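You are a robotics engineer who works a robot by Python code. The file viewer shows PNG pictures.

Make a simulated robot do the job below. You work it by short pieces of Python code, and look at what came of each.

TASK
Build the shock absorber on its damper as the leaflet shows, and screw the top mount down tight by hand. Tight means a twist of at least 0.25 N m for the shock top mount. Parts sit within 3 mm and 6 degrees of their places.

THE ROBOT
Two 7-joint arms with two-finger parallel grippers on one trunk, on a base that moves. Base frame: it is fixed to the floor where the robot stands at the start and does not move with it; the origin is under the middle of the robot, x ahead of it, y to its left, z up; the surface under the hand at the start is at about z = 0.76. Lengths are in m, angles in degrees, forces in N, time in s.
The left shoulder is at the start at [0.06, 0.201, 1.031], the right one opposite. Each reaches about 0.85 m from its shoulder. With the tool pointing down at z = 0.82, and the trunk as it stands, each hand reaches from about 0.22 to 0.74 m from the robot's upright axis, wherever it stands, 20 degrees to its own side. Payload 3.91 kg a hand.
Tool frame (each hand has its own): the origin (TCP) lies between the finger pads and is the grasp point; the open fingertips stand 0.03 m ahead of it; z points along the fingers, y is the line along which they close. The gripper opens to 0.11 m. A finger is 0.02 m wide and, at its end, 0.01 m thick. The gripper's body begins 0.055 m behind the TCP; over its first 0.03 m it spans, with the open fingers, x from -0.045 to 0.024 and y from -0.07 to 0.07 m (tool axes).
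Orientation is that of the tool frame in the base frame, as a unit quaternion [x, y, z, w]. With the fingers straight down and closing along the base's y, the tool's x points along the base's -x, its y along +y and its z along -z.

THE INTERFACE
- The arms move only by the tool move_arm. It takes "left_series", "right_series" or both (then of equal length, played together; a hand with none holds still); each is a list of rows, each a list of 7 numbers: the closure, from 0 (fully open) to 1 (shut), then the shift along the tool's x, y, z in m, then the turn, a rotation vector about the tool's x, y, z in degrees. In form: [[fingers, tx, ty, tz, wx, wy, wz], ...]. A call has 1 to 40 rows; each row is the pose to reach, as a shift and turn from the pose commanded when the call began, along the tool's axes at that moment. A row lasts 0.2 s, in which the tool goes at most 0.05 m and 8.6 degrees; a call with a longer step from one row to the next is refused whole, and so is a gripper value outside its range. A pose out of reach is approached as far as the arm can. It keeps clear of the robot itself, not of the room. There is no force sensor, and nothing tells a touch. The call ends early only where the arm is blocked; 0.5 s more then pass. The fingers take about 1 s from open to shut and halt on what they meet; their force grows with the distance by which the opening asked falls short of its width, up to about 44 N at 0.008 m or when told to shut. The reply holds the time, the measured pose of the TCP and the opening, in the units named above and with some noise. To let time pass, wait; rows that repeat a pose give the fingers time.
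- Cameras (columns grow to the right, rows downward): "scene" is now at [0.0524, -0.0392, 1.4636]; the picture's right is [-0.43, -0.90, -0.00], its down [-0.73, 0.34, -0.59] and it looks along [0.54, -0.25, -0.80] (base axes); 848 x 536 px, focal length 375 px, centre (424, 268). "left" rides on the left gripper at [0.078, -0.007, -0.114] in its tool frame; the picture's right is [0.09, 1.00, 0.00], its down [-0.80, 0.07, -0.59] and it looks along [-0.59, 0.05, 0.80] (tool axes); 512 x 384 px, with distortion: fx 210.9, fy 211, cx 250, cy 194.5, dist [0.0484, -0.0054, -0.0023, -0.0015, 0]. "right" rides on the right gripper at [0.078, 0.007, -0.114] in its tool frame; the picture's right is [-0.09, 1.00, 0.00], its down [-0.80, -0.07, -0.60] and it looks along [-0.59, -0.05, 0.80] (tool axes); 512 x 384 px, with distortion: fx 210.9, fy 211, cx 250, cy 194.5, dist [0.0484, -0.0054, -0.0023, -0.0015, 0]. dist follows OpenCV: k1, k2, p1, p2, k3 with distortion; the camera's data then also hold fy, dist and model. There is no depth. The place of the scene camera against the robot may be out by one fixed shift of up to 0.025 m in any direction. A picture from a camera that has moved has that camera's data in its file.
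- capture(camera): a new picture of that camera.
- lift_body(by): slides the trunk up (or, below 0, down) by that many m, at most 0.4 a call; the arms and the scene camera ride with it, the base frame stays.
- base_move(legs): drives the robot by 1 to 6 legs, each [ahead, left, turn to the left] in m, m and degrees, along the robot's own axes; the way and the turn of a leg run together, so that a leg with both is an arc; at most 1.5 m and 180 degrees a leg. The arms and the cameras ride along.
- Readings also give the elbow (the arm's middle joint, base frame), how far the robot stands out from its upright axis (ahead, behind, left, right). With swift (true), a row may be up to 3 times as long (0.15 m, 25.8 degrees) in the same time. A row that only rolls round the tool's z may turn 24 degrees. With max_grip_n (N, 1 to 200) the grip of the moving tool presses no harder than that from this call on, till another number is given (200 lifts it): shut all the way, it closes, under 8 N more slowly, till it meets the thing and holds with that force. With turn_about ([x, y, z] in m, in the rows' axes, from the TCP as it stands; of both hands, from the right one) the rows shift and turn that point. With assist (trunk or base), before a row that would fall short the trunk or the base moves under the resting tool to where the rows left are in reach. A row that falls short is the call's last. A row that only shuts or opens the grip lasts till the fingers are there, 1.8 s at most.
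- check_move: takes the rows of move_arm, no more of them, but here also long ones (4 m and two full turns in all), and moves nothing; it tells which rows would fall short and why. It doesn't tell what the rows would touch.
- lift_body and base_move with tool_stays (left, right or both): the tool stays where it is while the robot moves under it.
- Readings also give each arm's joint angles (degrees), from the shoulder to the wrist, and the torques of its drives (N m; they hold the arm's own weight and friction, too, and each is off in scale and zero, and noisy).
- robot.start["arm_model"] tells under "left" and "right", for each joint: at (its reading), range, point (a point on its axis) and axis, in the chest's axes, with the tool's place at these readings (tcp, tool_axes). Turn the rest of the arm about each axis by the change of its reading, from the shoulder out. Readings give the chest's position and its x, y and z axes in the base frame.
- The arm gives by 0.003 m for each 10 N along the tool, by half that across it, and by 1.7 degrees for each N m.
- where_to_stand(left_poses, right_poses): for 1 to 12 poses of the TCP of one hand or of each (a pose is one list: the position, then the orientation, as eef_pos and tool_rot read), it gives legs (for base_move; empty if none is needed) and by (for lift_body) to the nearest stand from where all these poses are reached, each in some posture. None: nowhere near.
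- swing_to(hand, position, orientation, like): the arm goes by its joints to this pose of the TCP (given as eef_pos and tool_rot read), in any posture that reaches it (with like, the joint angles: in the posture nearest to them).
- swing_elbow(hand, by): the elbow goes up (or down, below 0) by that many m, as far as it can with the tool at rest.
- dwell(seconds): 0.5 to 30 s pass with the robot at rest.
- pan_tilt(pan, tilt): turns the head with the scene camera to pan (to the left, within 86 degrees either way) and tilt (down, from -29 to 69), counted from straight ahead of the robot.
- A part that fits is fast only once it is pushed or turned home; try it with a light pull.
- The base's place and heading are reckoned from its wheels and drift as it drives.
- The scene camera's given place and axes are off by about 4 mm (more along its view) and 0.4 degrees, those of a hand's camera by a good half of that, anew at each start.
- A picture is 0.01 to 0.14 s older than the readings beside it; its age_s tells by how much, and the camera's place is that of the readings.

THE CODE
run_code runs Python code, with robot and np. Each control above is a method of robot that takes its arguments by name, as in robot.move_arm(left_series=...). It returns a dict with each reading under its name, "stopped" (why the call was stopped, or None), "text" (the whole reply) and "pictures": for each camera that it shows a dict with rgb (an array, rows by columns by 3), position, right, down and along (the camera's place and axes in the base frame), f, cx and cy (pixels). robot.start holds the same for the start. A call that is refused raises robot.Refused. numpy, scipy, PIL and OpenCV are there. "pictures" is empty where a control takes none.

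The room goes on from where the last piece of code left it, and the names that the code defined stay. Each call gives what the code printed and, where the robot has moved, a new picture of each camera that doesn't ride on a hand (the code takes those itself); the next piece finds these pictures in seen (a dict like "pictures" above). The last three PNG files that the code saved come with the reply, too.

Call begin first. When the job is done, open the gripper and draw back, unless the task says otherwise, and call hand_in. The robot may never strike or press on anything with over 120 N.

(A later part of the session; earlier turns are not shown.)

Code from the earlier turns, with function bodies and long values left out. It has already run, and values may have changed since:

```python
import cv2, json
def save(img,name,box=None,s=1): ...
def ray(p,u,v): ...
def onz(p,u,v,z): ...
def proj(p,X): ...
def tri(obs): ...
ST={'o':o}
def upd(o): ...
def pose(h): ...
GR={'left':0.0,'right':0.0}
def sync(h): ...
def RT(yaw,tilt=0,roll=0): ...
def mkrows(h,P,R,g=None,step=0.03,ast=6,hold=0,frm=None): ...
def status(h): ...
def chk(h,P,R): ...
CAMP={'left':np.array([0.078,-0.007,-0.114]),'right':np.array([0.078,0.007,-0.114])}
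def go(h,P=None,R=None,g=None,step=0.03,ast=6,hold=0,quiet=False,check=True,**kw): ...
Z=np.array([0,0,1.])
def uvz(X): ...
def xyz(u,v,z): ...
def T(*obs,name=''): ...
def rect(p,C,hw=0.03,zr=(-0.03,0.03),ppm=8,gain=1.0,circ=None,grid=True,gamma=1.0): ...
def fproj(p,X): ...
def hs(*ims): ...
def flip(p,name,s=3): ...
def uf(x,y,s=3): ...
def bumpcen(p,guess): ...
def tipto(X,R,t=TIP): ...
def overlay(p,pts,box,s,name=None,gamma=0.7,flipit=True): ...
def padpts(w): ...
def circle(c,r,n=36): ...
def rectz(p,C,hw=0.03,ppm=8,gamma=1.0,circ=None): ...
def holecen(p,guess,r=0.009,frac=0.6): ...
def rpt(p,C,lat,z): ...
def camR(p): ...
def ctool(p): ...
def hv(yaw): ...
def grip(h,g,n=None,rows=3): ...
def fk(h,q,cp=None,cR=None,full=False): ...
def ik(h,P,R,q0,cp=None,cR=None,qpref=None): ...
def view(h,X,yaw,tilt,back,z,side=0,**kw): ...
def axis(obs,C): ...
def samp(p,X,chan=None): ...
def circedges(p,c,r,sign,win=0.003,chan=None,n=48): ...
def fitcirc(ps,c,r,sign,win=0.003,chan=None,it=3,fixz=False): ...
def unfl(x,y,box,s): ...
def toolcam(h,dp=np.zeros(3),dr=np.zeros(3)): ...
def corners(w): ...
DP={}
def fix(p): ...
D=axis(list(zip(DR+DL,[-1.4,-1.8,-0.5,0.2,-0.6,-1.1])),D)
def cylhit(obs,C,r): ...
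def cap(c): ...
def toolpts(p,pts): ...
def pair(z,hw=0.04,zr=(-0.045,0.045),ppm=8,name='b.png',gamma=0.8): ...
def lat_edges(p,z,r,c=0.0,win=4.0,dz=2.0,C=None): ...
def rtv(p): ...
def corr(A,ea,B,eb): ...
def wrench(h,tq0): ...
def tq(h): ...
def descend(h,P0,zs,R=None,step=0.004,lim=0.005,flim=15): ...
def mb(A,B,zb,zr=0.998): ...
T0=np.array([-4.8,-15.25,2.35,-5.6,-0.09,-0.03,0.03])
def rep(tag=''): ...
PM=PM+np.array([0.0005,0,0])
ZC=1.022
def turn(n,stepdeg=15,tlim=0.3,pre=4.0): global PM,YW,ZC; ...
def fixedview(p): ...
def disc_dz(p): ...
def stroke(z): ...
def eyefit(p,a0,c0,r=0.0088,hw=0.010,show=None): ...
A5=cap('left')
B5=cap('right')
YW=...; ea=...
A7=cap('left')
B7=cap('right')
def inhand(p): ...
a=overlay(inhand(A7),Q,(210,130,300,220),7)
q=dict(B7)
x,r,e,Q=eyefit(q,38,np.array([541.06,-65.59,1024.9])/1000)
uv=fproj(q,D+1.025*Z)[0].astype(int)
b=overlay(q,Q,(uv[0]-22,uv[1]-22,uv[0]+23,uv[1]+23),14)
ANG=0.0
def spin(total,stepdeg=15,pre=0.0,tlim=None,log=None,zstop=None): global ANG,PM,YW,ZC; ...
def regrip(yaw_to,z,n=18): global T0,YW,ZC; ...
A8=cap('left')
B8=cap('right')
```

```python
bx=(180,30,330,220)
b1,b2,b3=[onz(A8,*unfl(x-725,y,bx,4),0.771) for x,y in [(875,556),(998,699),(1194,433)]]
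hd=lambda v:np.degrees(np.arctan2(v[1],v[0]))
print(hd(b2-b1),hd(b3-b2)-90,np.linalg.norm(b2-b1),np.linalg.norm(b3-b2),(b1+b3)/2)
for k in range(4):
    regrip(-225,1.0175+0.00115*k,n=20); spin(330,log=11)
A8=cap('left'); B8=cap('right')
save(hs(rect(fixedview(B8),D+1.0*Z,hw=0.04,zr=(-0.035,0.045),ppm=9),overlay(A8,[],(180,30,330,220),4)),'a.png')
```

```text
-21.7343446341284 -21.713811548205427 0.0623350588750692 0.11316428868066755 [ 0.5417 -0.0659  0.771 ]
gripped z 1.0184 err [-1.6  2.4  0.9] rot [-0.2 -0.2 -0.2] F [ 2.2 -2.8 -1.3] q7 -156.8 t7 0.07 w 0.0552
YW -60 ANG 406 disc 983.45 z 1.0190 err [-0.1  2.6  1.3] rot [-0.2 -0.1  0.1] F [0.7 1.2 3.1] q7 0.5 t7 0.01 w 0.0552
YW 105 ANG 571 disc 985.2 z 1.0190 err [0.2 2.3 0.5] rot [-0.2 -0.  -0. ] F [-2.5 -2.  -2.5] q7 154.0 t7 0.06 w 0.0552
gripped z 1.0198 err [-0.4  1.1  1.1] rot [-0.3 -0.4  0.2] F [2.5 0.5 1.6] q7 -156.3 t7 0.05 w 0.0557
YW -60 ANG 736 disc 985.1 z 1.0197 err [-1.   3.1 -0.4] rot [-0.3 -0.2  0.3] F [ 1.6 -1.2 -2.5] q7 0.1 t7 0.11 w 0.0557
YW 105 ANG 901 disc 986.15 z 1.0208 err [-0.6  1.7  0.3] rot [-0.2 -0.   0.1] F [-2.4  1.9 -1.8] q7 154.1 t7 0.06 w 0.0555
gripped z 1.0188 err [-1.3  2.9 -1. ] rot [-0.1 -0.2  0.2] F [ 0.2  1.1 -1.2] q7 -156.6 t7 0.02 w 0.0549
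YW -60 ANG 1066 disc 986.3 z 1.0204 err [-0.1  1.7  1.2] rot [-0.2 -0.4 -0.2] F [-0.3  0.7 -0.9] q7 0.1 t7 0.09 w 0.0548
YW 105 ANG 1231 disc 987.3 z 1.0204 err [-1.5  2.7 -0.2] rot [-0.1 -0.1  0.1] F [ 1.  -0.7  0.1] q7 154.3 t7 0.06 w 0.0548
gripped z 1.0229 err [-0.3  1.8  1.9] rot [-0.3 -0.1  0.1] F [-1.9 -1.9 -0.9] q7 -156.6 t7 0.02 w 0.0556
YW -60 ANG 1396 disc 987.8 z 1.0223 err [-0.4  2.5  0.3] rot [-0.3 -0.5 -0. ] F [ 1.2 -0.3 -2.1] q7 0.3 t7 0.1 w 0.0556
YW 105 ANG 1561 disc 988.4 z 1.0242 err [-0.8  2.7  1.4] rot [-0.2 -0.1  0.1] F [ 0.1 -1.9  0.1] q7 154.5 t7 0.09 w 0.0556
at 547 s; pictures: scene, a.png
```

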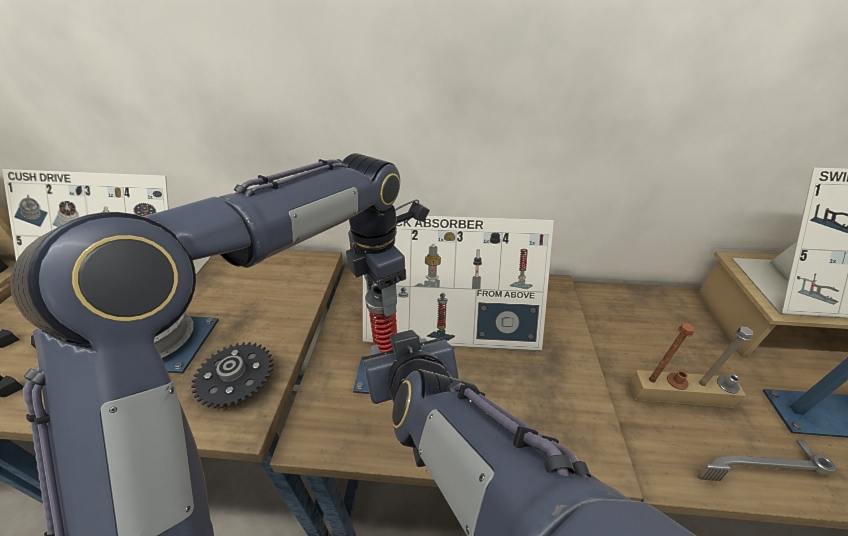

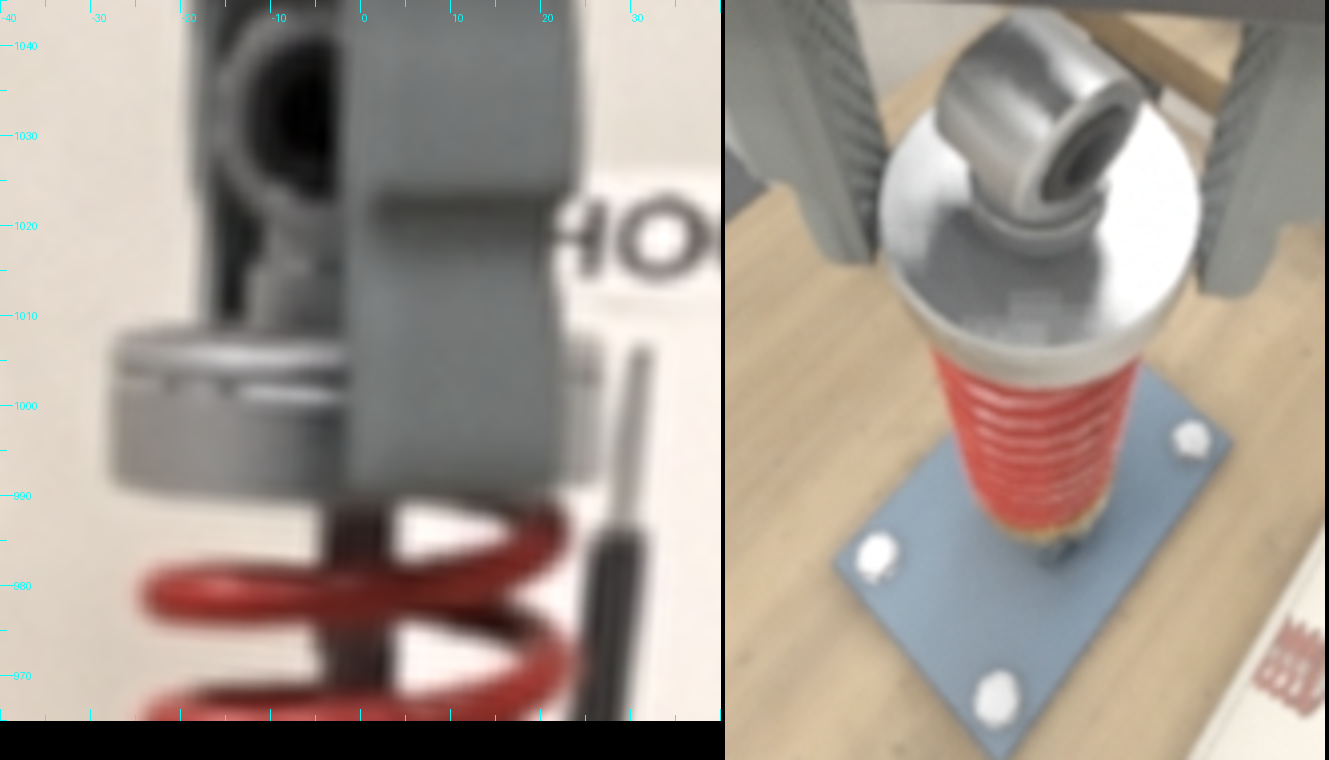

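```python
regrip(-60,1.0228,n=20); spin(150,log=10)
regrip(-225,1.0232,n=25)
r_=spin(300,stepdeg=15,pre=-3.0,log=1,zstop=1.0305); print(r_)
A8=cap('left'); B8=cap('right')
save(hs(rect(fixedview(B8),D+1.0*Z,hw=0.04,zr=(-0.035,0.045),ppm=9),overlay(A8,[],(180,30,330,220),4)),'a.png')
```

```text
gripped z 1.0229 err [0.7 2.2 0.1] rot [-0.3 -0.2 -0. ] F [ 3.2 -0.  -0.7] q7 0.4 t7 0.01 w 0.0557
YW 90 ANG 1711 disc 990.45 z 1.0245 err [0.8 0.7 2. ] rot [ 0.1 -0.2 -0.2] F [-1.3  2.6  0.5] q7 140.3 t7 0.07 w 0.0557
gripped z 1.0251 err [-1.   1.8  1.9] rot [-0.4  0.  -0. ] F [-1.1 -1.4  1.8] q7 -157.0 t7 0.05 w 0.055
YW -210 ANG 1726 disc 988.75 z 1.0251 err [-1.1  1.7  1.4] rot [-0.5 -0.2 -0. ] F [ 2.2 -2.8 -2.5] q7 -142.1 t7 0.05 w 0.055
YW -195 ANG 1741 disc 988.7 z 1.0252 err [-1.4  1.7  1.4] rot [-0.4 -0.3 -0.1] F [ 2.7 -2.8 -0.1] q7 -127.9 t7 0.05 w 0.055
YW -180 ANG 1756 disc 988.65 z 1.0256 err [-1.3  1.5  1.4] rot [-0.3 -0.3  0.1] F [-1.5 -1.7 -3.4] q7 -113.2 t7 0.04 w 0.055
YW -165 ANG 1771 disc 988.75 z 1.0257 err [-1.2  1.4  1.5] rot [-0.1 -0.2  0.1] F [-0.9 -1.3 -1. ] q7 -99.2 t7 0.05 w 0.055
YW -150 ANG 1786 disc 988.5 z 1.0257 err [-1.   1.2  1.3] rot [-0.1 -0.4  0.2] F [-4.4 -0.2 -3.4] q7 -84.4 t7 0.04 w 0.055
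YW -135 ANG 1801 disc 988.9 z 1.0244 err [-1.2  1.3 -0. ] rot [-0.1 -0.3 -0.1] F [-1.2 -3.6 -3.7] q7 -70.6 t7 0.07 w 0.055
YW -120 ANG 1816 disc 989.05 z 1.0244 err [-0.9  1.5 -0. ] rot [-0.1 -0.5  0.4] F [ 1.2 -3.6 -1.4] q7 -56.1 t7 0.09 w 0.055
YW -105 ANG 1831 disc 979.3 z 1.0245 err [-0.8  1.7 -0.2] rot [-0.4 -0.3  0.2] F [ 2.1 -0.5 -3.1] q7 -41.6 t7 0.04 w 0.0551
YW -90 ANG 1846 disc 991.6 z 1.0255 err [0.9 2.3 0.8] rot [-0.2 -0.4  0.3] F [ 2.7 -0.7 -1.3] q7 -27.6 t7 0.09 w 0.055
YW -75 ANG 1861 disc 989.1 z 1.0256 err [0.6 2.4 0.6] rot [-0.2 -0.3  0.5] F [ 2.1 -0.8 -0.7] q7 -13.4 t7 0.04 w 0.055
YW -60 ANG 1876 disc 990.75 z 1.0264 err [0.5 2.3 1.1] rot [-0.2 -0.  -0. ] F [ 1.7 -1.8 -1.4] q7 0.4 t7 0.05 w 0.055
YW -45 ANG 1891 disc 990.65 z 1.0259 err [0.6 2.4 0.4] rot [-0.4  0.   0.3] F [-0.7 -0.  -0.7] q7 14.4 t7 0.01 w 0.055
YW -30 ANG 1906 disc 990.5 z 1.0260 err [0.6 2.6 0.1] rot [-0.5 -0.2 -0. ] F [ 2.1 -0.4 -1.6] q7 28.1 t7 0.08 w 0.055
YW -15 ANG 1921 disc 991.75 z 1.0270 err [0.5 2.8 0.9] rot [-0.4 -0.2 -0.1] F [-1.3  0.8  0.2] q7 42.3 t7 0.0 w 0.055
YW 0 ANG 1936 disc 991.5 z 1.0271 err [-0.1  2.4  0.6] rot [-0.2 -0.2  0.2] F [ 0.7  2.3 -0.4] q7 56.6 t7 0.03 w 0.055
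YW 15 ANG 1951 disc 991.95 z 1.0270 err [0.3 2.1 0.1] rot [-0.1 -0.1  0.2] F [-0.8  0.7  0.1] q7 70.3 t7 0.03 w 0.055
YW 30 ANG 1966 disc 991.9 z 1.0270 err [ 0.3  2.3 -0.3] rot [-0.1 -0.4  0.4] F [-1.5  0.  -0.9] q7 85.3 t7 -0.03 w 0.055
YW 45 ANG 1981 disc 992.3 z 1.0275 err [ 0.1  2.4 -0.1] rot [-0.3 -0.1  0. ] F [-1.9  0.5 -0.7] q7 98.9 t7 0.04 w 0.055
YW 60 ANG 1996 disc 993.15 z 1.0285 err [-0.9  1.3  0.6] rot [-0.3 -0.   0. ] F [-1.5  0.4 -1.2] q7 112.3 t7 0.04 w 0.055
YW 75 ANG 2011 disc 992.9 z 1.0285 err [-0.3  1.3  0.3] rot [-0.1 -0.4  0.1] F [-2.1  0.5 -0. ] q7 126.5 t7 0.06 w 0.055
None
at 585 s; pictures: scene, a.png
```

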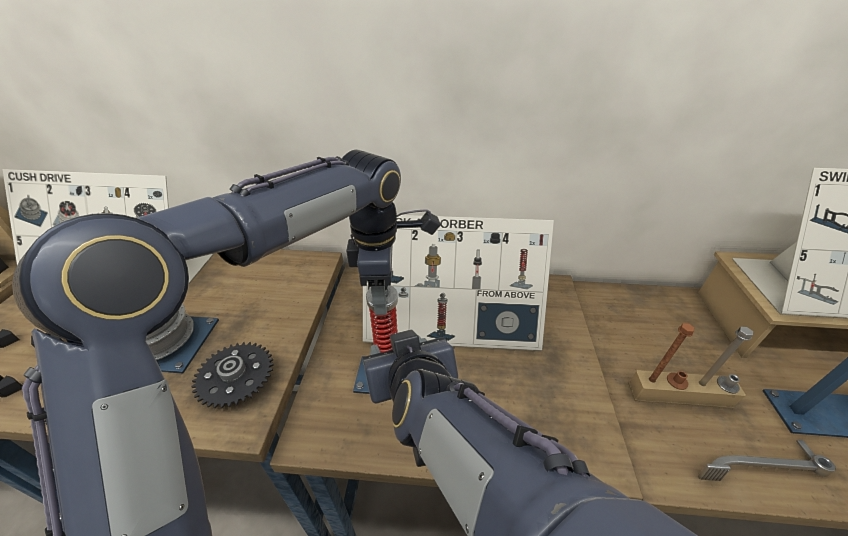

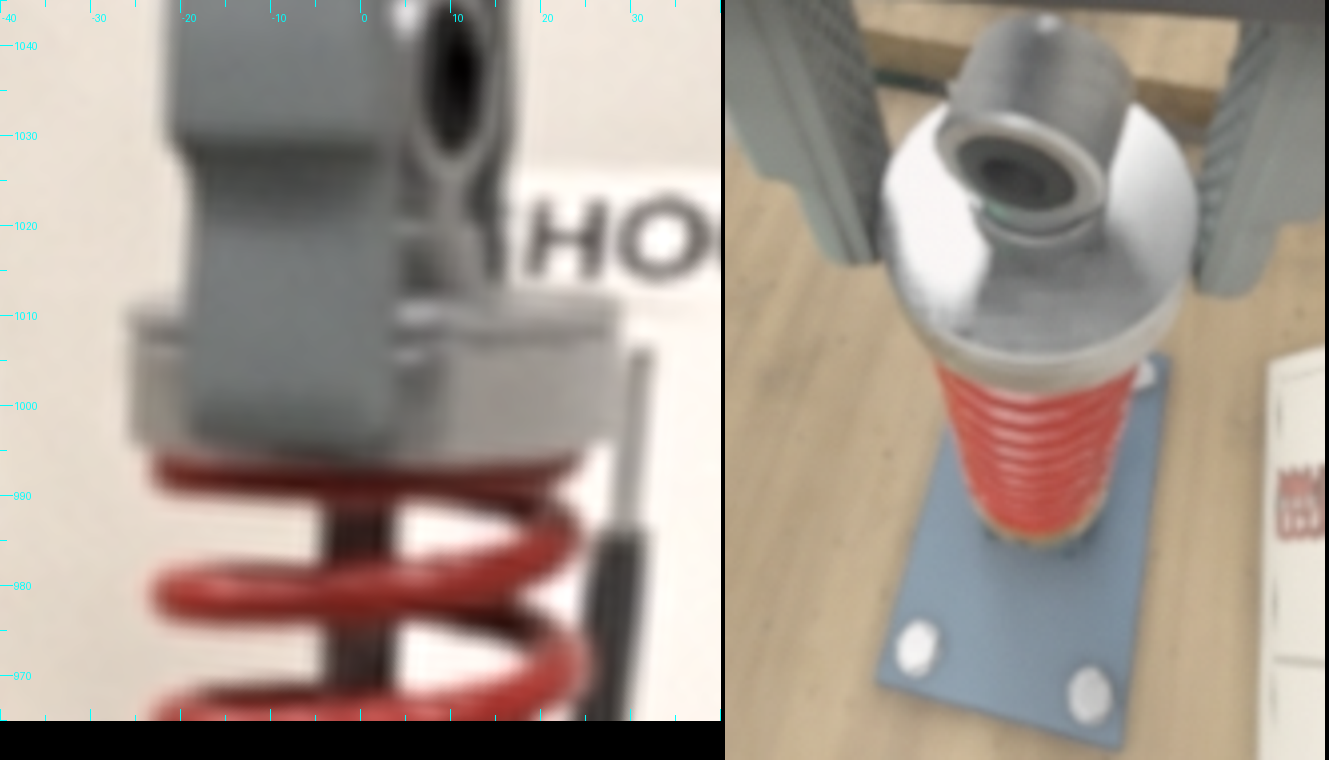

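```python
ZC+=0.002; go('left',PM+ZC*Z,hold=1,quiet=True,check=False); rep()
YW=27.; go('left',PM+ZC*Z,RT(YW,0),ast=6,hold=2,quiet=True,check=False); rep()
A9=cap('left'); B9=cap('right'); print(PM,ZC)
q=fixedview(B9)
x,r,e,Q=eyefit(q,17,np.array([541.5,-66.5,1038])/1000,r=0.0084); print(x,r,e); uv=fproj(q,D+1.035*Z)[0].astype(int); b=overlay(q,Q,(uv[0]-22,uv[1]-22,uv[0]+23,uv[1]+23),10)
save(hs(rect(q,D+1.0*Z,hw=0.04,zr=(-0.035,0.045),ppm=9),b,overlay(A9,[],(190,90,320,220),3)),'a.png')
```

```text
z 1.0311 err [0.5 1.4 0.9] rot [-0.1 -0.2  0. ] F [-1.9 -0.3 -0.9] q7 126.2 t7 0.0 w 0.055
 z 1.0310 err [1.  1.8 0.8] rot [-0.2 -0.2  0.2] F [-1.4 -0.  -1.2] q7 81.4 t7 0.07 w 0.055
[ 0.5421 -0.0686  0.    ] 1.0302002148838414
[  17.0882  541.0885  -65.2094 1038.0811] 0.008623351409586784 0.16447498716954836
at 587 s; pictures: scene, a.png
```

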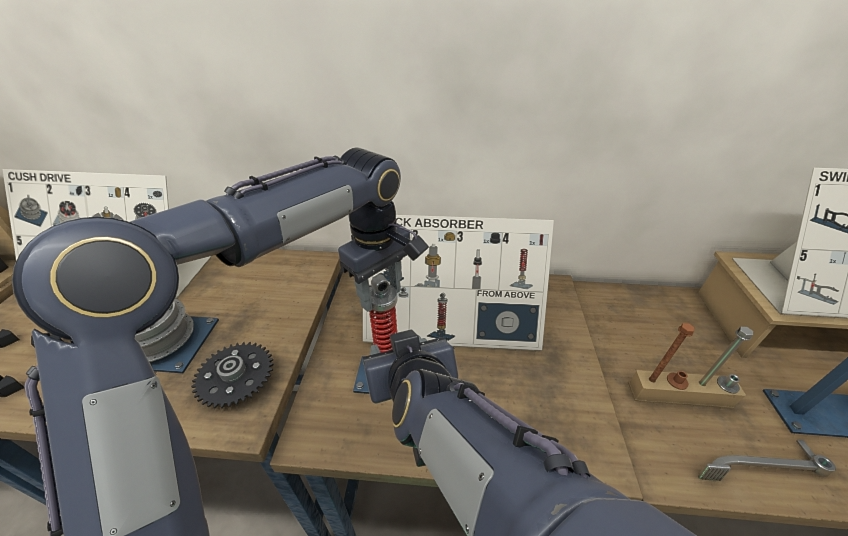

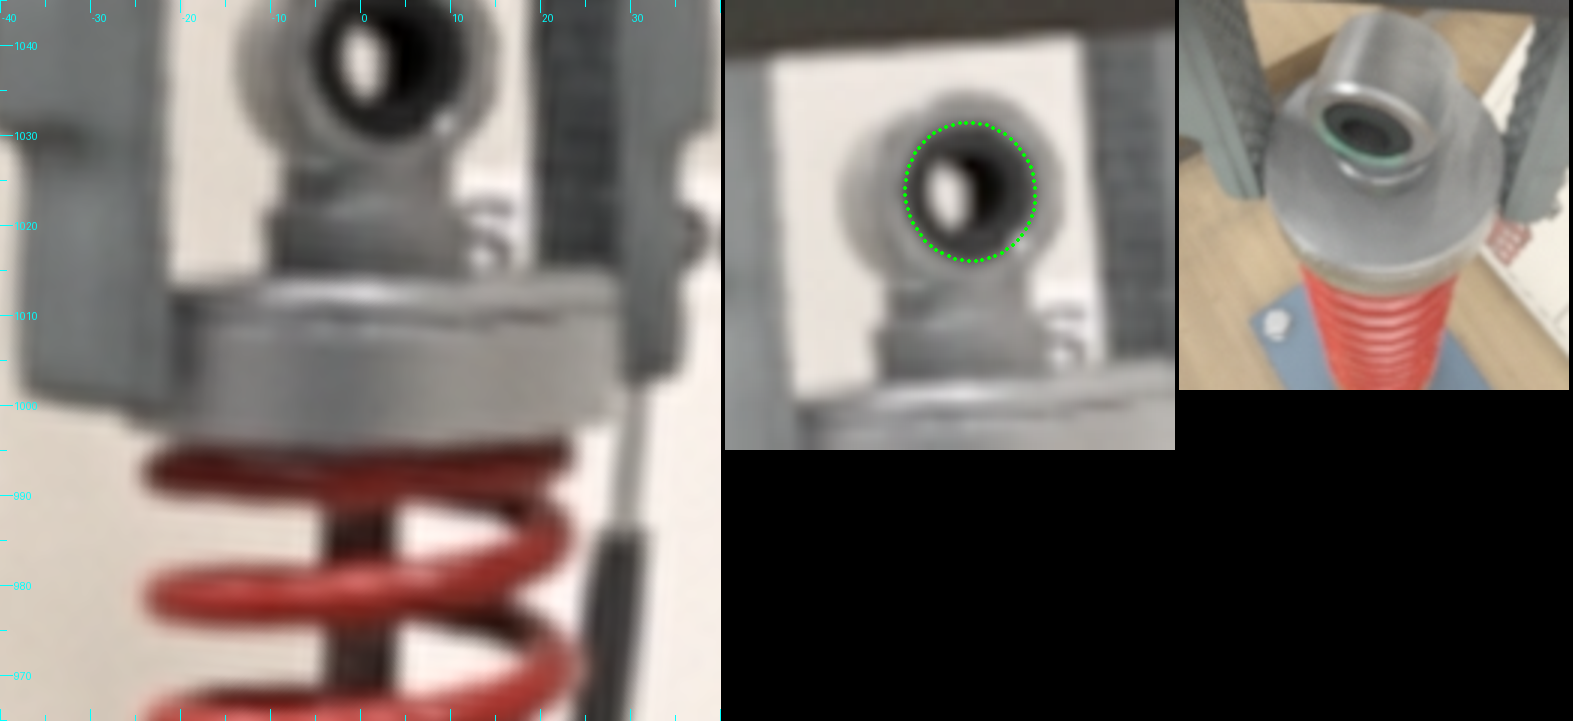

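```python
PM=PM+np.array([0,0.0006,0])
for z in (1.028,1.026,1.024,1.023,1.022,1.021,1.020):
    go('left',PM+z*Z,step=0.002,hold=1,quiet=True,check=False); ZC=z; rep('%s disc %s'%(z,float(disc_dz(cap('right'))[0])))
    if wrench('left',T0)[2]>6: break
B9=cap('right'); ANG=0
spin(-245,pre=3.0,log=2)
B10=cap('right')
save(hs(*[rect(fixedview(p),D+1.0*Z,hw=0.04,zr=(-0.035,0.045),ppm=9) for p in (B9,B10)]),'a.png')
z0=ZC
for z in (z0+0.003,z0+0.006,z0+0.002):
    go('left',PM+z*Z,hold=1,quiet=True,check=False); rep('pull'); ZC=z
```

```text
1.028 disc 993.75 z 1.0296 err [1.1 1.5 1.6] rot [-0.2 -0.2  0.2] F [-1.6 -0.1 -0. ] q7 81.6 t7 -0.01 w 0.055
1.026 disc 992.7 z 1.0268 err [0.5 1.5 0.8] rot [-0.1 -0.1  0.2] F [-1.8  1.6  1.5] q7 81.6 t7 0.06 w 0.055
1.024 disc 989.25 z 1.0261 err [1.8 2.3 2.1] rot [-0.1 -0.1  0.3] F [-1.4  2.1  2.4] q7 81.6 t7 0.08 w 0.0551
1.023 disc 989.0 z 1.0261 err [1.8 2.3 3.1] rot [-0.1 -0.1  0.3] F [2.  3.  5.5] q7 81.7 t7 0.06 w 0.055
1.022 disc 989.05 z 1.0261 err [1.8 2.3 4.1] rot [-0.1 -0.1  0.3] F [2.1 2.7 5.6] q7 81.7 t7 0.03 w 0.055
1.021 disc 989.2 z 1.0261 err [1.8 2.3 5.1] rot [-0.1 -0.1  0.3] F [1.9 1.3 7.4] q7 81.7 t7 0.01 w 0.055
YW -3 ANG -30 disc 988.85 z 1.0260 err [1.9 1.7 4.3] rot [-0.1 -0.1  0.3] F [ 1.2 -1.   7.1] q7 54.0 t7 -0.01 w 0.055
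YW -33 ANG -60 disc 989.4 z 1.0251 err [0.  1.  2.7] rot [-0.1 -0.3  0.5] F [ 1.6 -0.9  5.1] q7 26.1 t7 -0.07 w 0.055
YW -63 ANG -90 disc 988.65 z 1.0250 err [-0.5  1.   2.1] rot [-0.3 -0.1  0.3] F [2.  0.9 5.2] q7 -2.5 t7 -0.02 w 0.055
YW -93 ANG -120 disc 991.45 z 1.0253 err [-1.3  1.7  2.1] rot [-0.2 -0.1  0.1] F [ 2.  -2.7  3. ] q7 -30.8 t7 -0.01 w 0.055
YW -123 ANG -150 disc 988.25 z 1.0252 err [-1.7  2.2  2.5] rot [-0.3  0.1 -0.2] F [-3.4 -0.2  4.4] q7 -59.5 t7 0.01 w 0.055
YW -153 ANG -180 disc 988.45 z 1.0247 err [0.  2.5 2. ] rot [-0.1  0.2 -0.2] F [-1.3 -0.6  4.9] q7 -87.9 t7 -0.02 w 0.055
YW -183 ANG -210 disc 988.4 z 1.0246 err [0.  3.  1.6] rot [-0.2  0.   0.1] F [-1.2 -1.3  2.8] q7 -116.5 t7 0.0 w 0.055
YW -213 ANG -240 disc 988.4 z 1.0238 err [-0.7  3.   0.9] rot [-0.2 -0.2  0.1] F [1.1 1.1 2.4] q7 -145.1 t7 -0.05 w 0.055
YW -218 ANG -245 disc 988.35 z 1.0237 err [-0.7  3.   0.9] rot [-0.1 -0.1 -0.1] F [0.1 1.7 3.5] q7 -150.1 t7 -0.03 w 0.055
pull z 1.0238 err [-0.7  3.  -2. ] rot [-0.1 -0.1 -0.1] F [ 0.1  3.3 -1.4] q7 -150.1 t7 -0.01 w 0.055
pull z 1.0238 err [-0.6  2.9 -5. ] rot [-0.1  0.1 -0.2] F [-1.4  3.2 -9.9] q7 -149.9 t7 0.04 w 0.0551
pull z 1.0238 err [-0.6  2.9 -1. ] rot [-0.1  0.  -0.2] F [-2.3  4.7 -2.5] q7 -150.0 t7 -0.05 w 0.055
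at 605 s; pictures: scene, a.png
```

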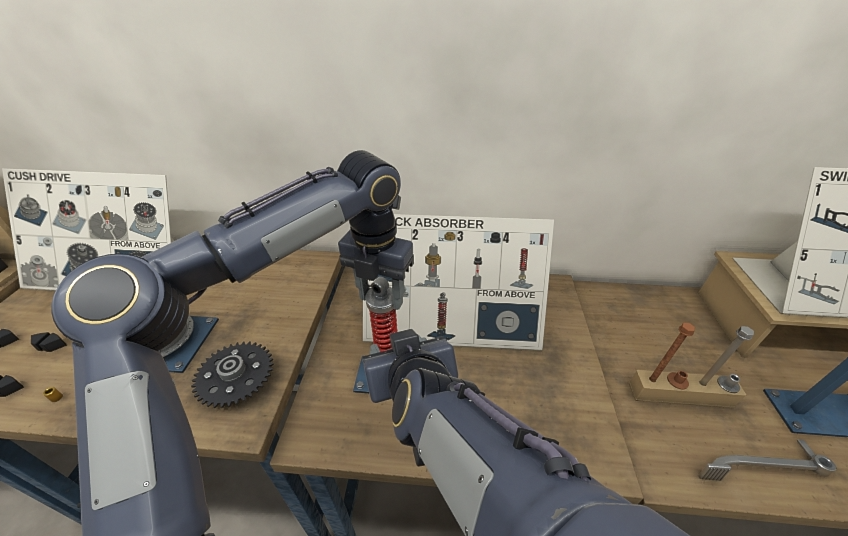

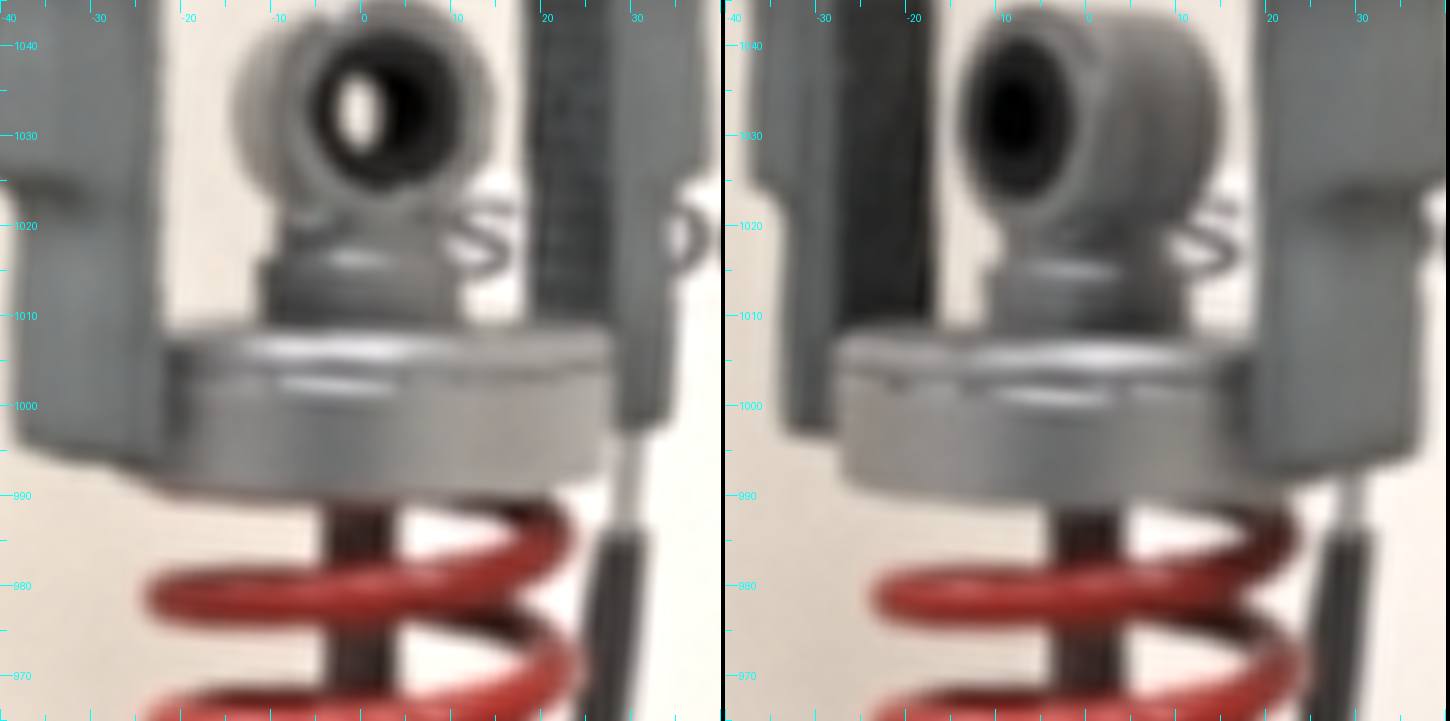

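```python
for k in range(4):
    regrip(105,1.0222-0.00115*k,n=22); r_=spin(-330,pre=0.5,log=11,tlim=0.3)
    if r_: print(r_); break
A9=cap('left'); B9=cap('right'); q=fixedview(B9)
exp=(17+ANG+90)%180-90; print('expected heading',exp)
save(hs(rect(q,D+1.0*Z,hw=0.04,zr=(-0.035,0.045),ppm=9),overlay(A9,[],(190,90,320,220),5)),'a.png')
```

```text
gripped z 1.0240 err [0.3 2.3 1.8] rot [-0.2 -0.1  0.1] F [ 3.  -0.4 -1.5] q7 154.6 t7 0.05 w 0.0558
YW -60 ANG -410 disc 987.8 z 1.0220 err [0.5 2.9 1.1] rot [-0.3 -0.1  0.2] F [1.5 2.6 0.1] q7 0.3 t7 -0.05 w 0.0559
YW -225 ANG -575 disc 987.1 z 1.0229 err [-0.1  0.6  3.8] rot [-0.4 -0.2 -0. ] F [-1.4 -2.1  0. ] q7 -156.8 t7 0.01 w 0.0557
gripped z 1.0226 err [-0.8  1.8  1.5] rot [-0.2  0.1  0. ] F [-3.8  0.4 -0.7] q7 154.6 t7 0.03 w 0.0555
YW -60 ANG -740 disc 986.25 z 1.0209 err [-1.   2.6  0.6] rot [-0.2 -0.  -0. ] F [ 0.2 -1.6 -2. ] q7 0.4 t7 0.03 w 0.0555
YW -225 ANG -905 disc 985.65 z 1.0207 err [-0.6  0.9  2.3] rot [-0.3 -0.2 -0.3] F [ 3.9 -2.1 -0.8] q7 -156.4 t7 0.0 w 0.0554
gripped z 1.0207 err [0.1 1.5 0.8] rot [-0.2 -0.   0.3] F [-0.8 -0.4 -0.8] q7 155.1 t7 0.05 w 0.0555
YW -60 ANG -1070 disc 985.0 z 1.0215 err [-0.2  1.7  2.3] rot [-0.2 -0.1  0.2] F [ 1.8  1.8 -1.5] q7 0.6 t7 -0.03 w 0.0555
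YW -225 ANG -1235 disc 984.5 z 1.0210 err [-0.8  2.   3.4] rot [-0.6 -0.1  0.2] F [ 1.7 -2.2  1.1] q7 -156.5 t7 -0.02 w 0.0554
gripped z 1.0189 err [-1.7  2.8  0.1] rot [-0.1  0.2  0.1] F [-2.7  0.6 -0.6] q7 154.7 t7 -0.02 w 0.0555
YW -60 ANG -1400 disc 983.6 z 1.0182 err [-0.6  2.5  1.4] rot [-0.2 -0.1  0.1] F [-2.7 -0.1  0.5] q7 0.3 t7 -0.03 w 0.0555
YW -225 ANG -1565 disc 983.3 z 1.0177 err [-0.5  2.   2. ] rot [0.  0.  0.1] F [-1.   1.5 -1.1] q7 -156.1 t7 0.0 w 0.0555
expected heading 72
at 704 s; pictures: scene, a.png
```

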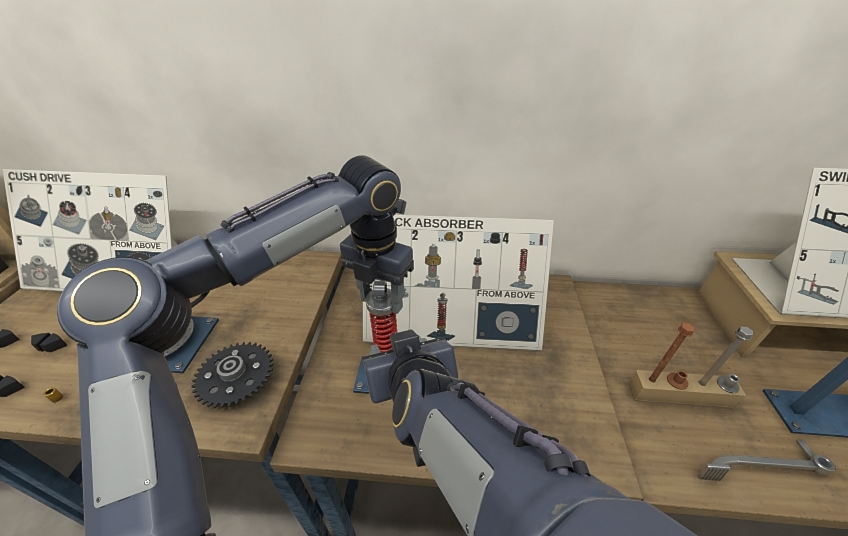

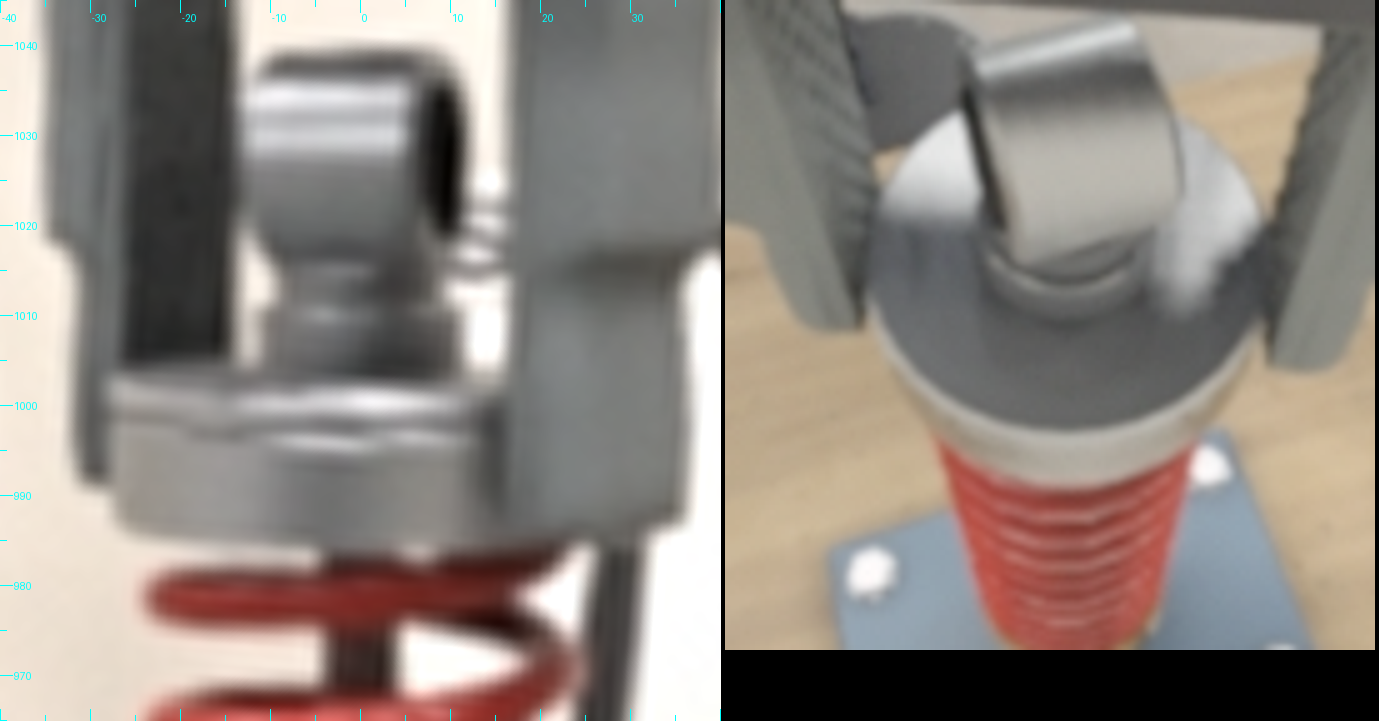

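```python
regrip(72,1.0168,n=32)
r_=spin(-180,pre=0.0,log=3,tlim=0.2); print(r_)
while YW>-196 and tq('left')[6]>-0.85:
    spin(-min(8,YW+196),pre=0.0,log=1)
A9=cap('left'); B9=cap('right'); q=fixedview(B9)
x,r,e,Q=eyefit(q,(YW+90)%180-90,np.array([541.0,-65.5,1025])/1000,r=0.0084); print(x,r,e); uv=fproj(q,D+1.025*Z)[0].astype(int); b=overlay(q,Q,(uv[0]-22,uv[1]-22,uv[0]+23,uv[1]+23),10)
save(hs(rect(q,D+1.0*Z,hw=0.04,zr=(-0.035,0.045),ppm=8),b,overlay(A9,[],(190,60,320,220),3)),'a.png')
```

```text
gripped z 1.0168 err [-1.5  2.   0. ] rot [0. 0. 0.] F [-4.8  0.9 -0.7] q7 124.7 t7 0.07 w 0.0559
YW 27 ANG -1610 disc 983.1 z 1.0167 err [-1.1  2.3  0.7] rot [ 0.  -0.1 -0.2] F [-4.9 -0.2  0.7] q7 82.7 t7 0.04 w 0.0559
YW -18 ANG -1655 disc 983.2 z 1.0163 err [-1.   2.5  1. ] rot [-0.1 -0.1  0.4] F [-0.5  2.7 -1.3] q7 40.4 t7 -0.05 w 0.0559
YW -63 ANG -1700 disc 994.3 z 1.0169 err [-0.3  2.7  1.5] rot [-0.1  0.1  0.3] F [ 0.6  1.8 -1.1] q7 -1.6 t7 -0.02 w 0.0559
YW -108 ANG -1745 disc 982.2 z 1.0167 err [-0.2  2.5  2.1] rot [-0.2  0.   0.2] F [ 3.2 -2.1 -0.4] q7 -44.3 t7 -0.04 w 0.0559
None
YW -116 ANG -1753 disc 982.45 z 1.0155 err [-0.8  2.8  1. ] rot [-0.3  0.1  0. ] F [3.6 1.  0.2] q7 -52.2 t7 0.03 w 0.0559
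YW -124 ANG -1761 disc 982.5 z 1.0155 err [-1.   2.6  1. ] rot [-0.2 -0.1  0.2] F [ 0.9  1.7 -0.5] q7 -59.2 t7 0.11 w 0.0559
YW -132 ANG -1769 disc 982.45 z 1.0154 err [-1.   2.4  1. ] rot [-0.2  0.1  0.2] F [0.5 2.  0.7] q7 -66.9 t7 -0.07 w 0.0559
YW -140 ANG -1777 disc 982.4 z 1.0154 err [-1.   2.2  1. ] rot [-0.1 -0.   0.2] F [ 1.4  0.5 -2.7] q7 -74.6 t7 -0.07 w 0.0559
YW -148 ANG -1785 disc 982.4 z 1.0154 err [-1.1  2.1  1.3] rot [-0.1 -0.   0.2] F [ 1.4 -1.8 -0.3] q7 -82.4 t7 -0.03 w 0.0559
YW -156 ANG -1793 disc 982.35 z 1.0153 err [-1.1  2.2  1.3] rot [-0.1 -0.   0.1] F [0.8 1.3 0. ] q7 -90.1 t7 -0.09 w 0.0557
YW -164 ANG -1801 disc 982.4 z 1.0153 err [-1.1  2.   1.3] rot [-0.1  0.1  0.3] F [ 0.7 -0.7  0.2] q7 -97.4 t7 -0.19 w 0.0557
YW -172 ANG -1809 disc 982.3 z 1.0153 err [-1.2  2.   1.3] rot [-0.1 -0.   0.6] F [0.5 0.  0.8] q7 -104.9 t7 -0.3 w 0.0557
YW -180 ANG -1817 disc 982.35 z 1.0150 err [-0.9  1.   0.9] rot [-0.2 -0.   0.8] F [ 3.2 -1.9 -0.6] q7 -112.2 t7 -0.39 w 0.0557
YW -188 ANG -1825 disc 982.25 z 1.0150 err [-1.4  1.1  1. ] rot [-0.2 -0.2  0.7] F [ 1.2 -2.  -0.7] q7 -120.1 t7 -0.46 w 0.0557
YW -196 ANG -1833 disc 982.4 z 1.0150 err [-1.5  1.1  1.2] rot [-0.3 -0.3  0.9] F [ 3.7 -3.  -0.1] q7 -127.0 t7 -0.56 w 0.0557
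[ -15.3588  540.3741  -64.5104 1026.3858] 0.008403797490079192 0.1927564859144501
at 730 s; pictures: scene, a.png
```

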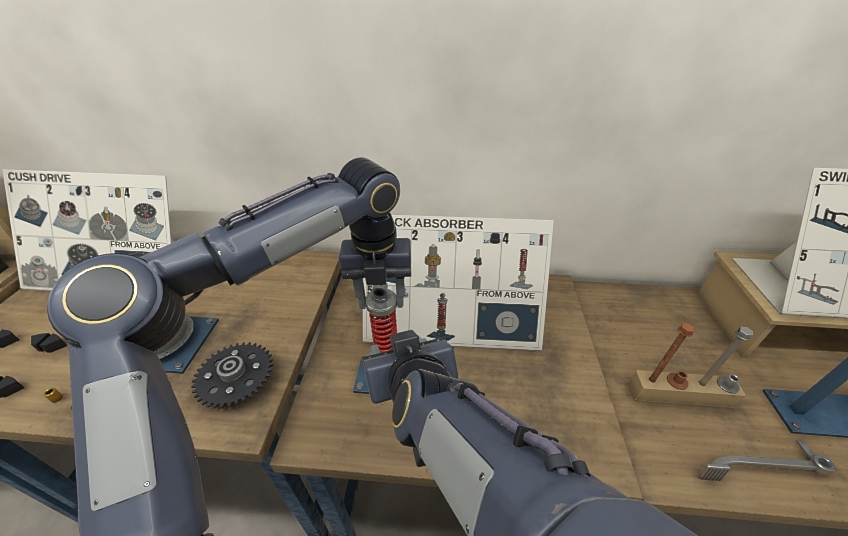

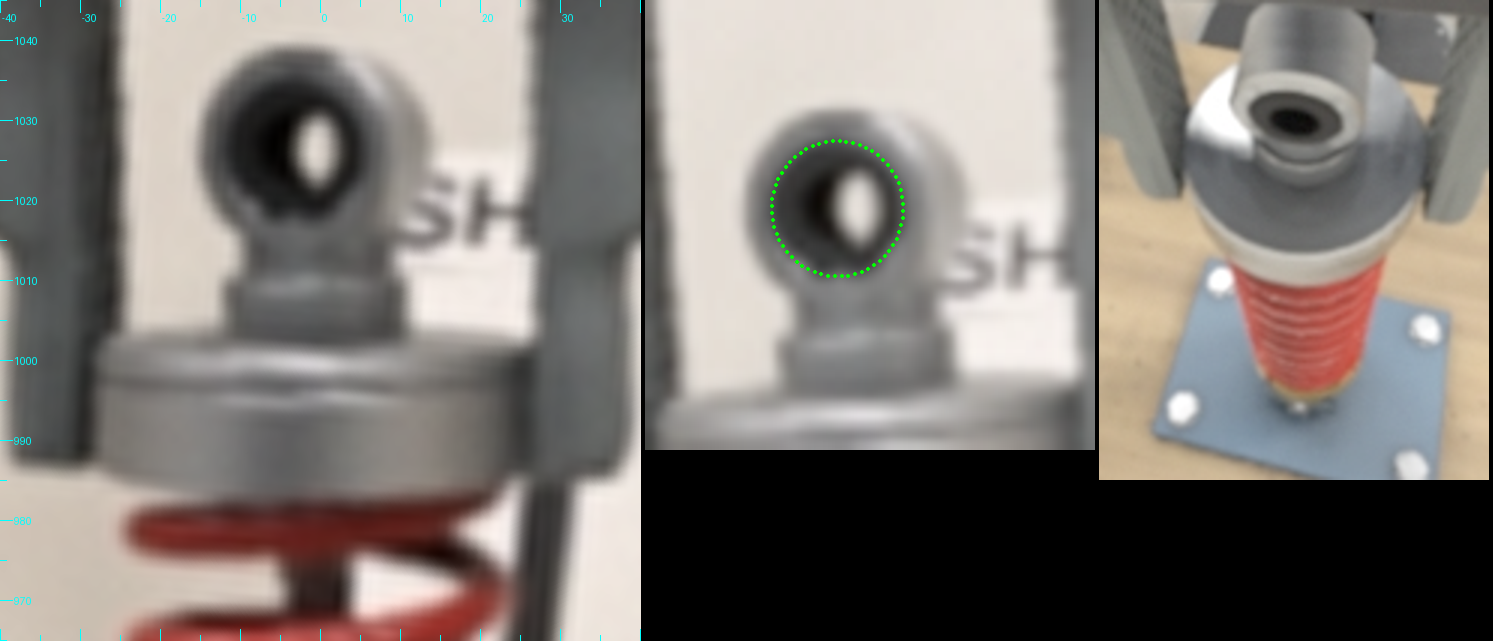

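```python
spin(-6.6,stepdeg=3.3,log=1)
go('left',PM+ZC*Z,RT(YW+1.0,0),hold=1,quiet=True,check=False); YW+=1; rep('eased')
grip('left',0.2)
go('left',PM+1.10*Z,step=0.012,hold=1)
B10=cap('right'); q=fixedview(B10)
x,r,e,Q=eyefit(q,-21,np.array([540.4,-64.5,1026.3])/1000,r=0.0084); print(x,r,e)
go('left',PM+1.10*Z,RT(-111.7,0),ast=12,quiet=True)
Rv=RT(-21.7,-10)
go('left',PM+1.11*Z,RT(-21.7,0),ast=12,quiet=True)
P=D+1.2*Z-Rv.apply(CAMP['left']+DP['left']); print(P,chk('left',P,Rv))
save(rect(q,D+1.0*Z,hw=0.04,zr=(-0.035,0.045),ppm=8),'a.png')
```

```text
YW -199 ANG -1836 disc 982.3 z 1.0150 err [-1.7  1.4  1.2] rot [-0.3 -0.2  1.1] F [ 1.6 -2.2 -0.2] q7 -130.2 t7 -0.6 w 0.0557
YW -202 ANG -1839 disc 982.3 z 1.0149 err [-1.5  1.3  1.1] rot [-0.2  0.   1. ] F [ 1.6  0.5 -0.4] q7 -133.5 t7 -0.57 w 0.056
eased z 1.0149 err [-1.5  1.3  1.1] rot [-0.2  0.  -0.1] F [-1.4 -0.3 -2.8] q7 -133.6 t7 -0.09 w 0.0554
left t 732.8 p [ 0.5437 -0.067   1.015 ] err mm [-1.   1.1  1.2] rot err [-0.23  0.04 -0.08] w 0.0877 q [14.5, 52.8, 64.7, 71.5, -60.7, 96.6, -133.7] tq [-5.15, -16.56, 4.88, -2.65, -0.14, 0.03, 0.03] chest z 1.0162
left t 735.0 p [ 0.5432 -0.0651  1.1008] err mm [-1.5  3.   0.8] rot err [-0.09  0.13 -0.08] w 0.0877 q [6.7, 47.6, 62.1, 58.7, -56.1, 106.2, -139.3] tq [-4.76, -15.78, 4.11, -2.64, -0.17, 0.0, 0.05] chest z 1.0149
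[  -3.5     538.1855  -61.4478 1027.9999] 0.009670064355249764 0.3841811566366606
[ 0.5934 -0.0783  1.0816] every row is in reach
at 739 s; pictures: scene, a.png
```

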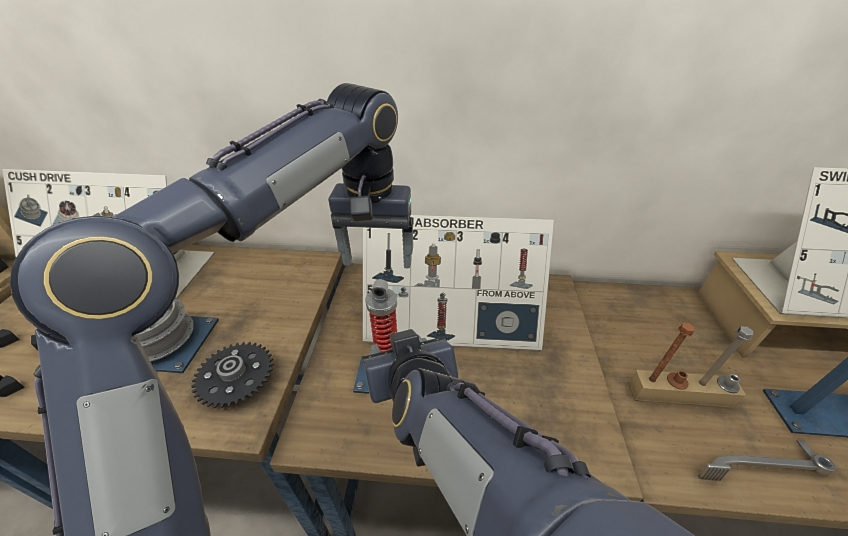

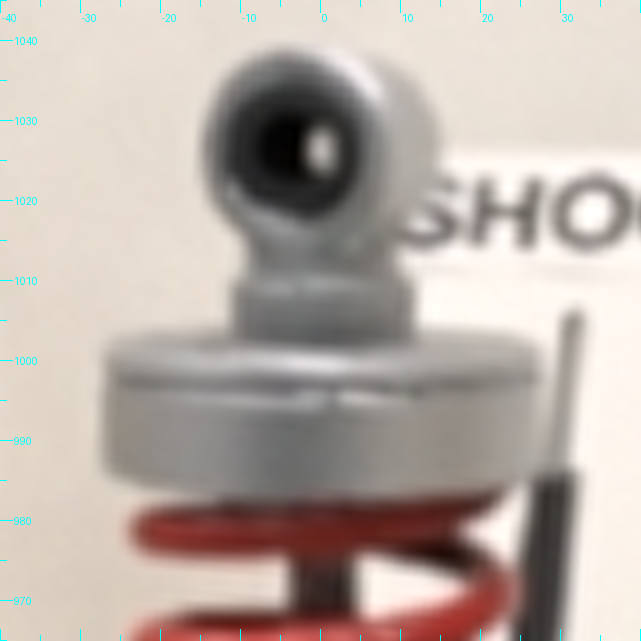

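```python
go('left',P+[0,0,0.02],Rv,step=0.015,hold=3)
A10=cap('left')
def rectuv(p,C,hw=0.07,ppm=6,yaw=-21.7):
    f,l=hv(yaw); xs=np.arange(-hw*1000*ppm,hw*1000*ppm+1)/ppm/1000
    X=np.array(C)-xs[None,:,None]*l-xs[:,None,None]*f
    uv=fproj(p,X.reshape(-1,3)).reshape(len(xs),len(xs),2).astype(np.float32)
    return cv2.remap(p['rgb'],uv[...,0],uv[...,1],cv2.INTER_CUBIC)
save(rectuv(A10,D+1.027*Z,hw=0.04,ppm=11),'a.png')
```

```text
left t 741.5 p [ 0.5934 -0.0762  1.1021] err mm [0.  2.1 0.5] rot err [-0.44 -0.22 -0.01] w 0.0877 q [-18.0, 56.1, -4.7, 23.1, -13.4, 114.9, 13.1] tq [-5.53, -17.71, 0.78, -5.13, -0.14, 0.2, 0.06] chest z 1.0157
at 742 s; pictures: scene, a.png
```

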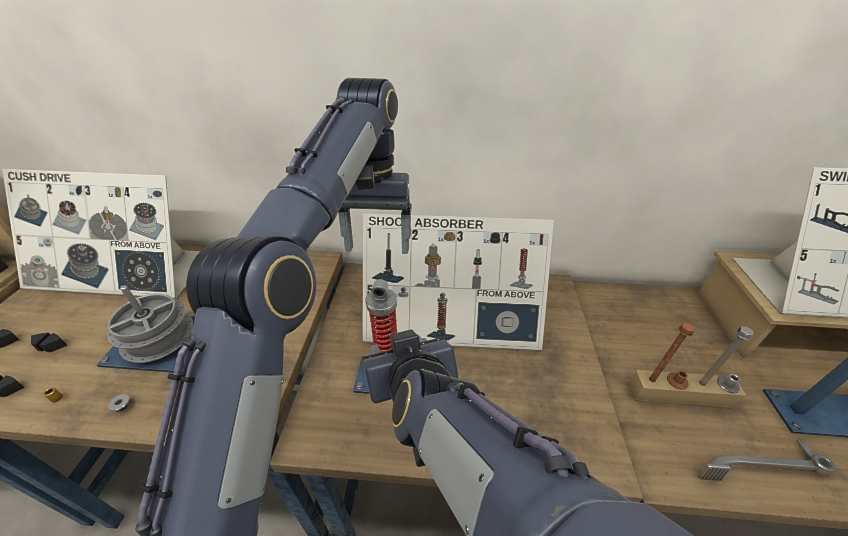

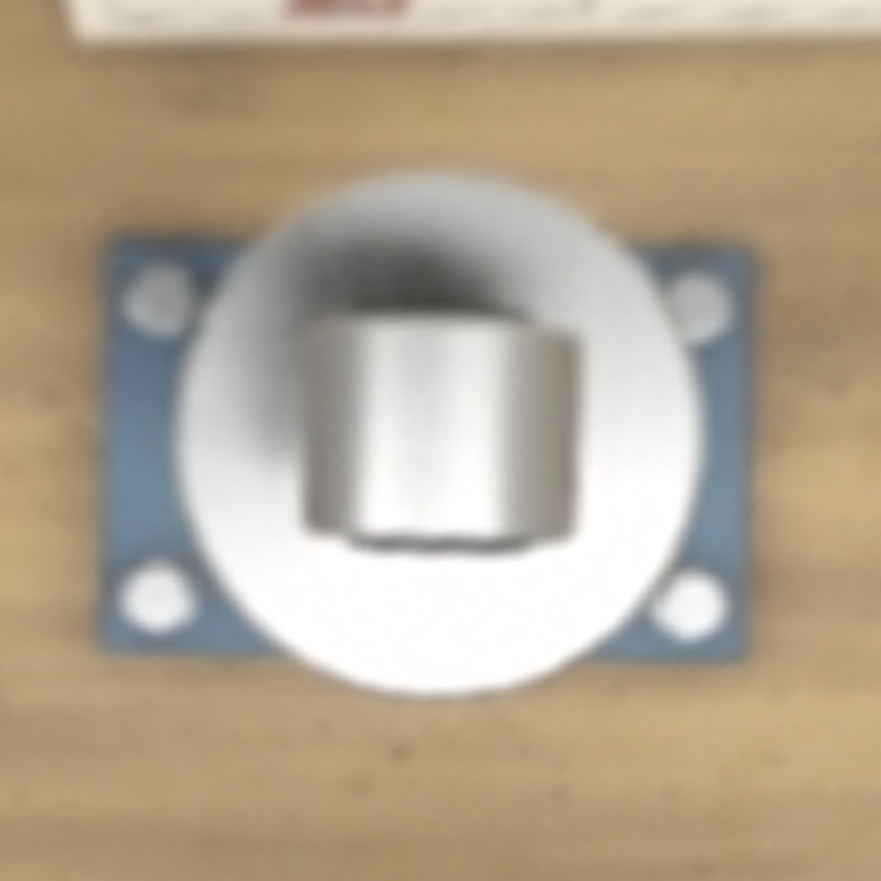

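```python
go('left',xyz(0.47,0.17,1.15),RT(-21.7,5),g=0.0)
go('left',xyz(0.36,0.30,1.15),RT(-21.7,15))
F1=view('right',D,30,50,0.13,1.0,g=0.0); print('elbow',uvz(ST['o']['right_elbow']))
F2=view('right',D,35,50,0.13,0.90); print('elbow',uvz(ST['o']['right_elbow']))
save(hs(rect(F1,D+0.96*Z,hw=0.04,zr=(-0.09,0.09),ppm=5),rect(F2,D+0.87*Z,hw=0.04,zr=(-0.09,0.09),ppm=5)),'a.png')
go('right',xyz(0.42,-0.05,1.05),RT(20,35))
go('right',xyz(0.38,-0.24,1.12),RT(5,20))
upd(robot.pan_tilt(pan=2,tilt=45)); upd(robot.dwell(seconds=2))
S9=cap('scene'); save(S9['rgb'],'b.png',None,2)
```

```text
left t 743.0 p [ 0.4979 -0.0154  1.1496] err mm [-1.5  4.8 -0.4] rot err [-0.1  -0.12 -0.22] w 0.11 q [-26.9, 21.3, -5.1, 71.7, -18.8, 89.8, 22.2] tq [-3.51, -9.31, 1.75, -5.68, -0.06, 0.02, 0.06] chest z 1.0156
left t 744.7 p [0.4449 0.1454 1.1517] err mm [-1.8  3.7  1.7] rot err [-0.13  0.05 -0.17] w 0.11 q [-21.8, -9.1, -8.9, 98.1, -24.1, 80.5, 12.6] tq [-0.88, -1.82, 2.33, -5.9, -0.26, -0.17, 0.06] chest z 1.0154
right t 746.5 p [ 0.4129 -0.1372  1.0289] err mm [-2.2  1.4  2. ] rot err [-0.47  0.14  0.25] w 0.1098 q [-15.4, 15.3, 8.3, 118.4, 26.4, 13.4, -59.4] tq [-2.71, -7.2, 1.43, -5.44, 0.2, -0.51, 0.15] chest z 1.015
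elbow [ 0.1325 -0.2646  1.3284]
right t 748.0 p [ 0.42   -0.1492  0.9262] err mm [-1.9  0.2 -0.7] rot err [-0.22  0.08  0.09] w 0.1098 q [15.1, 34.3, 34.0, 121.3, 28.9, -0.3, -82.1] tq [-3.3, -11.14, 2.87, -3.18, 0.03, -0.01, 0.14] chest z 1.015
elbow [ 0.233  -0.3172  1.2599]
right t 749.6 p [ 0.3681 -0.2055  1.053 ] err mm [-1.9 -0.5  3. ] rot err [-0.14  0.13 -0.11] w 0.1098 q [-37.3, 5.8, -17.4, 114.6, -4.3, 34.7, -23.6] tq [-1.23, -3.72, 1.46, -6.39, 0.16, -0.61, 0.06] chest z 1.015
right t 751.6 p [ 0.2614 -0.3651  1.1199] err mm [ 0.3  0.7 -0.1] rot err [-0.33 -0.07  0.18] w 0.1098 q [-28.4, -7.9, -23.3, 101.1, -15.9, 69.5, -22.5] tq [-1.0, -1.79, 2.27, -6.05, 0.02, -0.31, 0.14] chest z 1.015
at 755 s; pictures: scene, a.png, b.png
```

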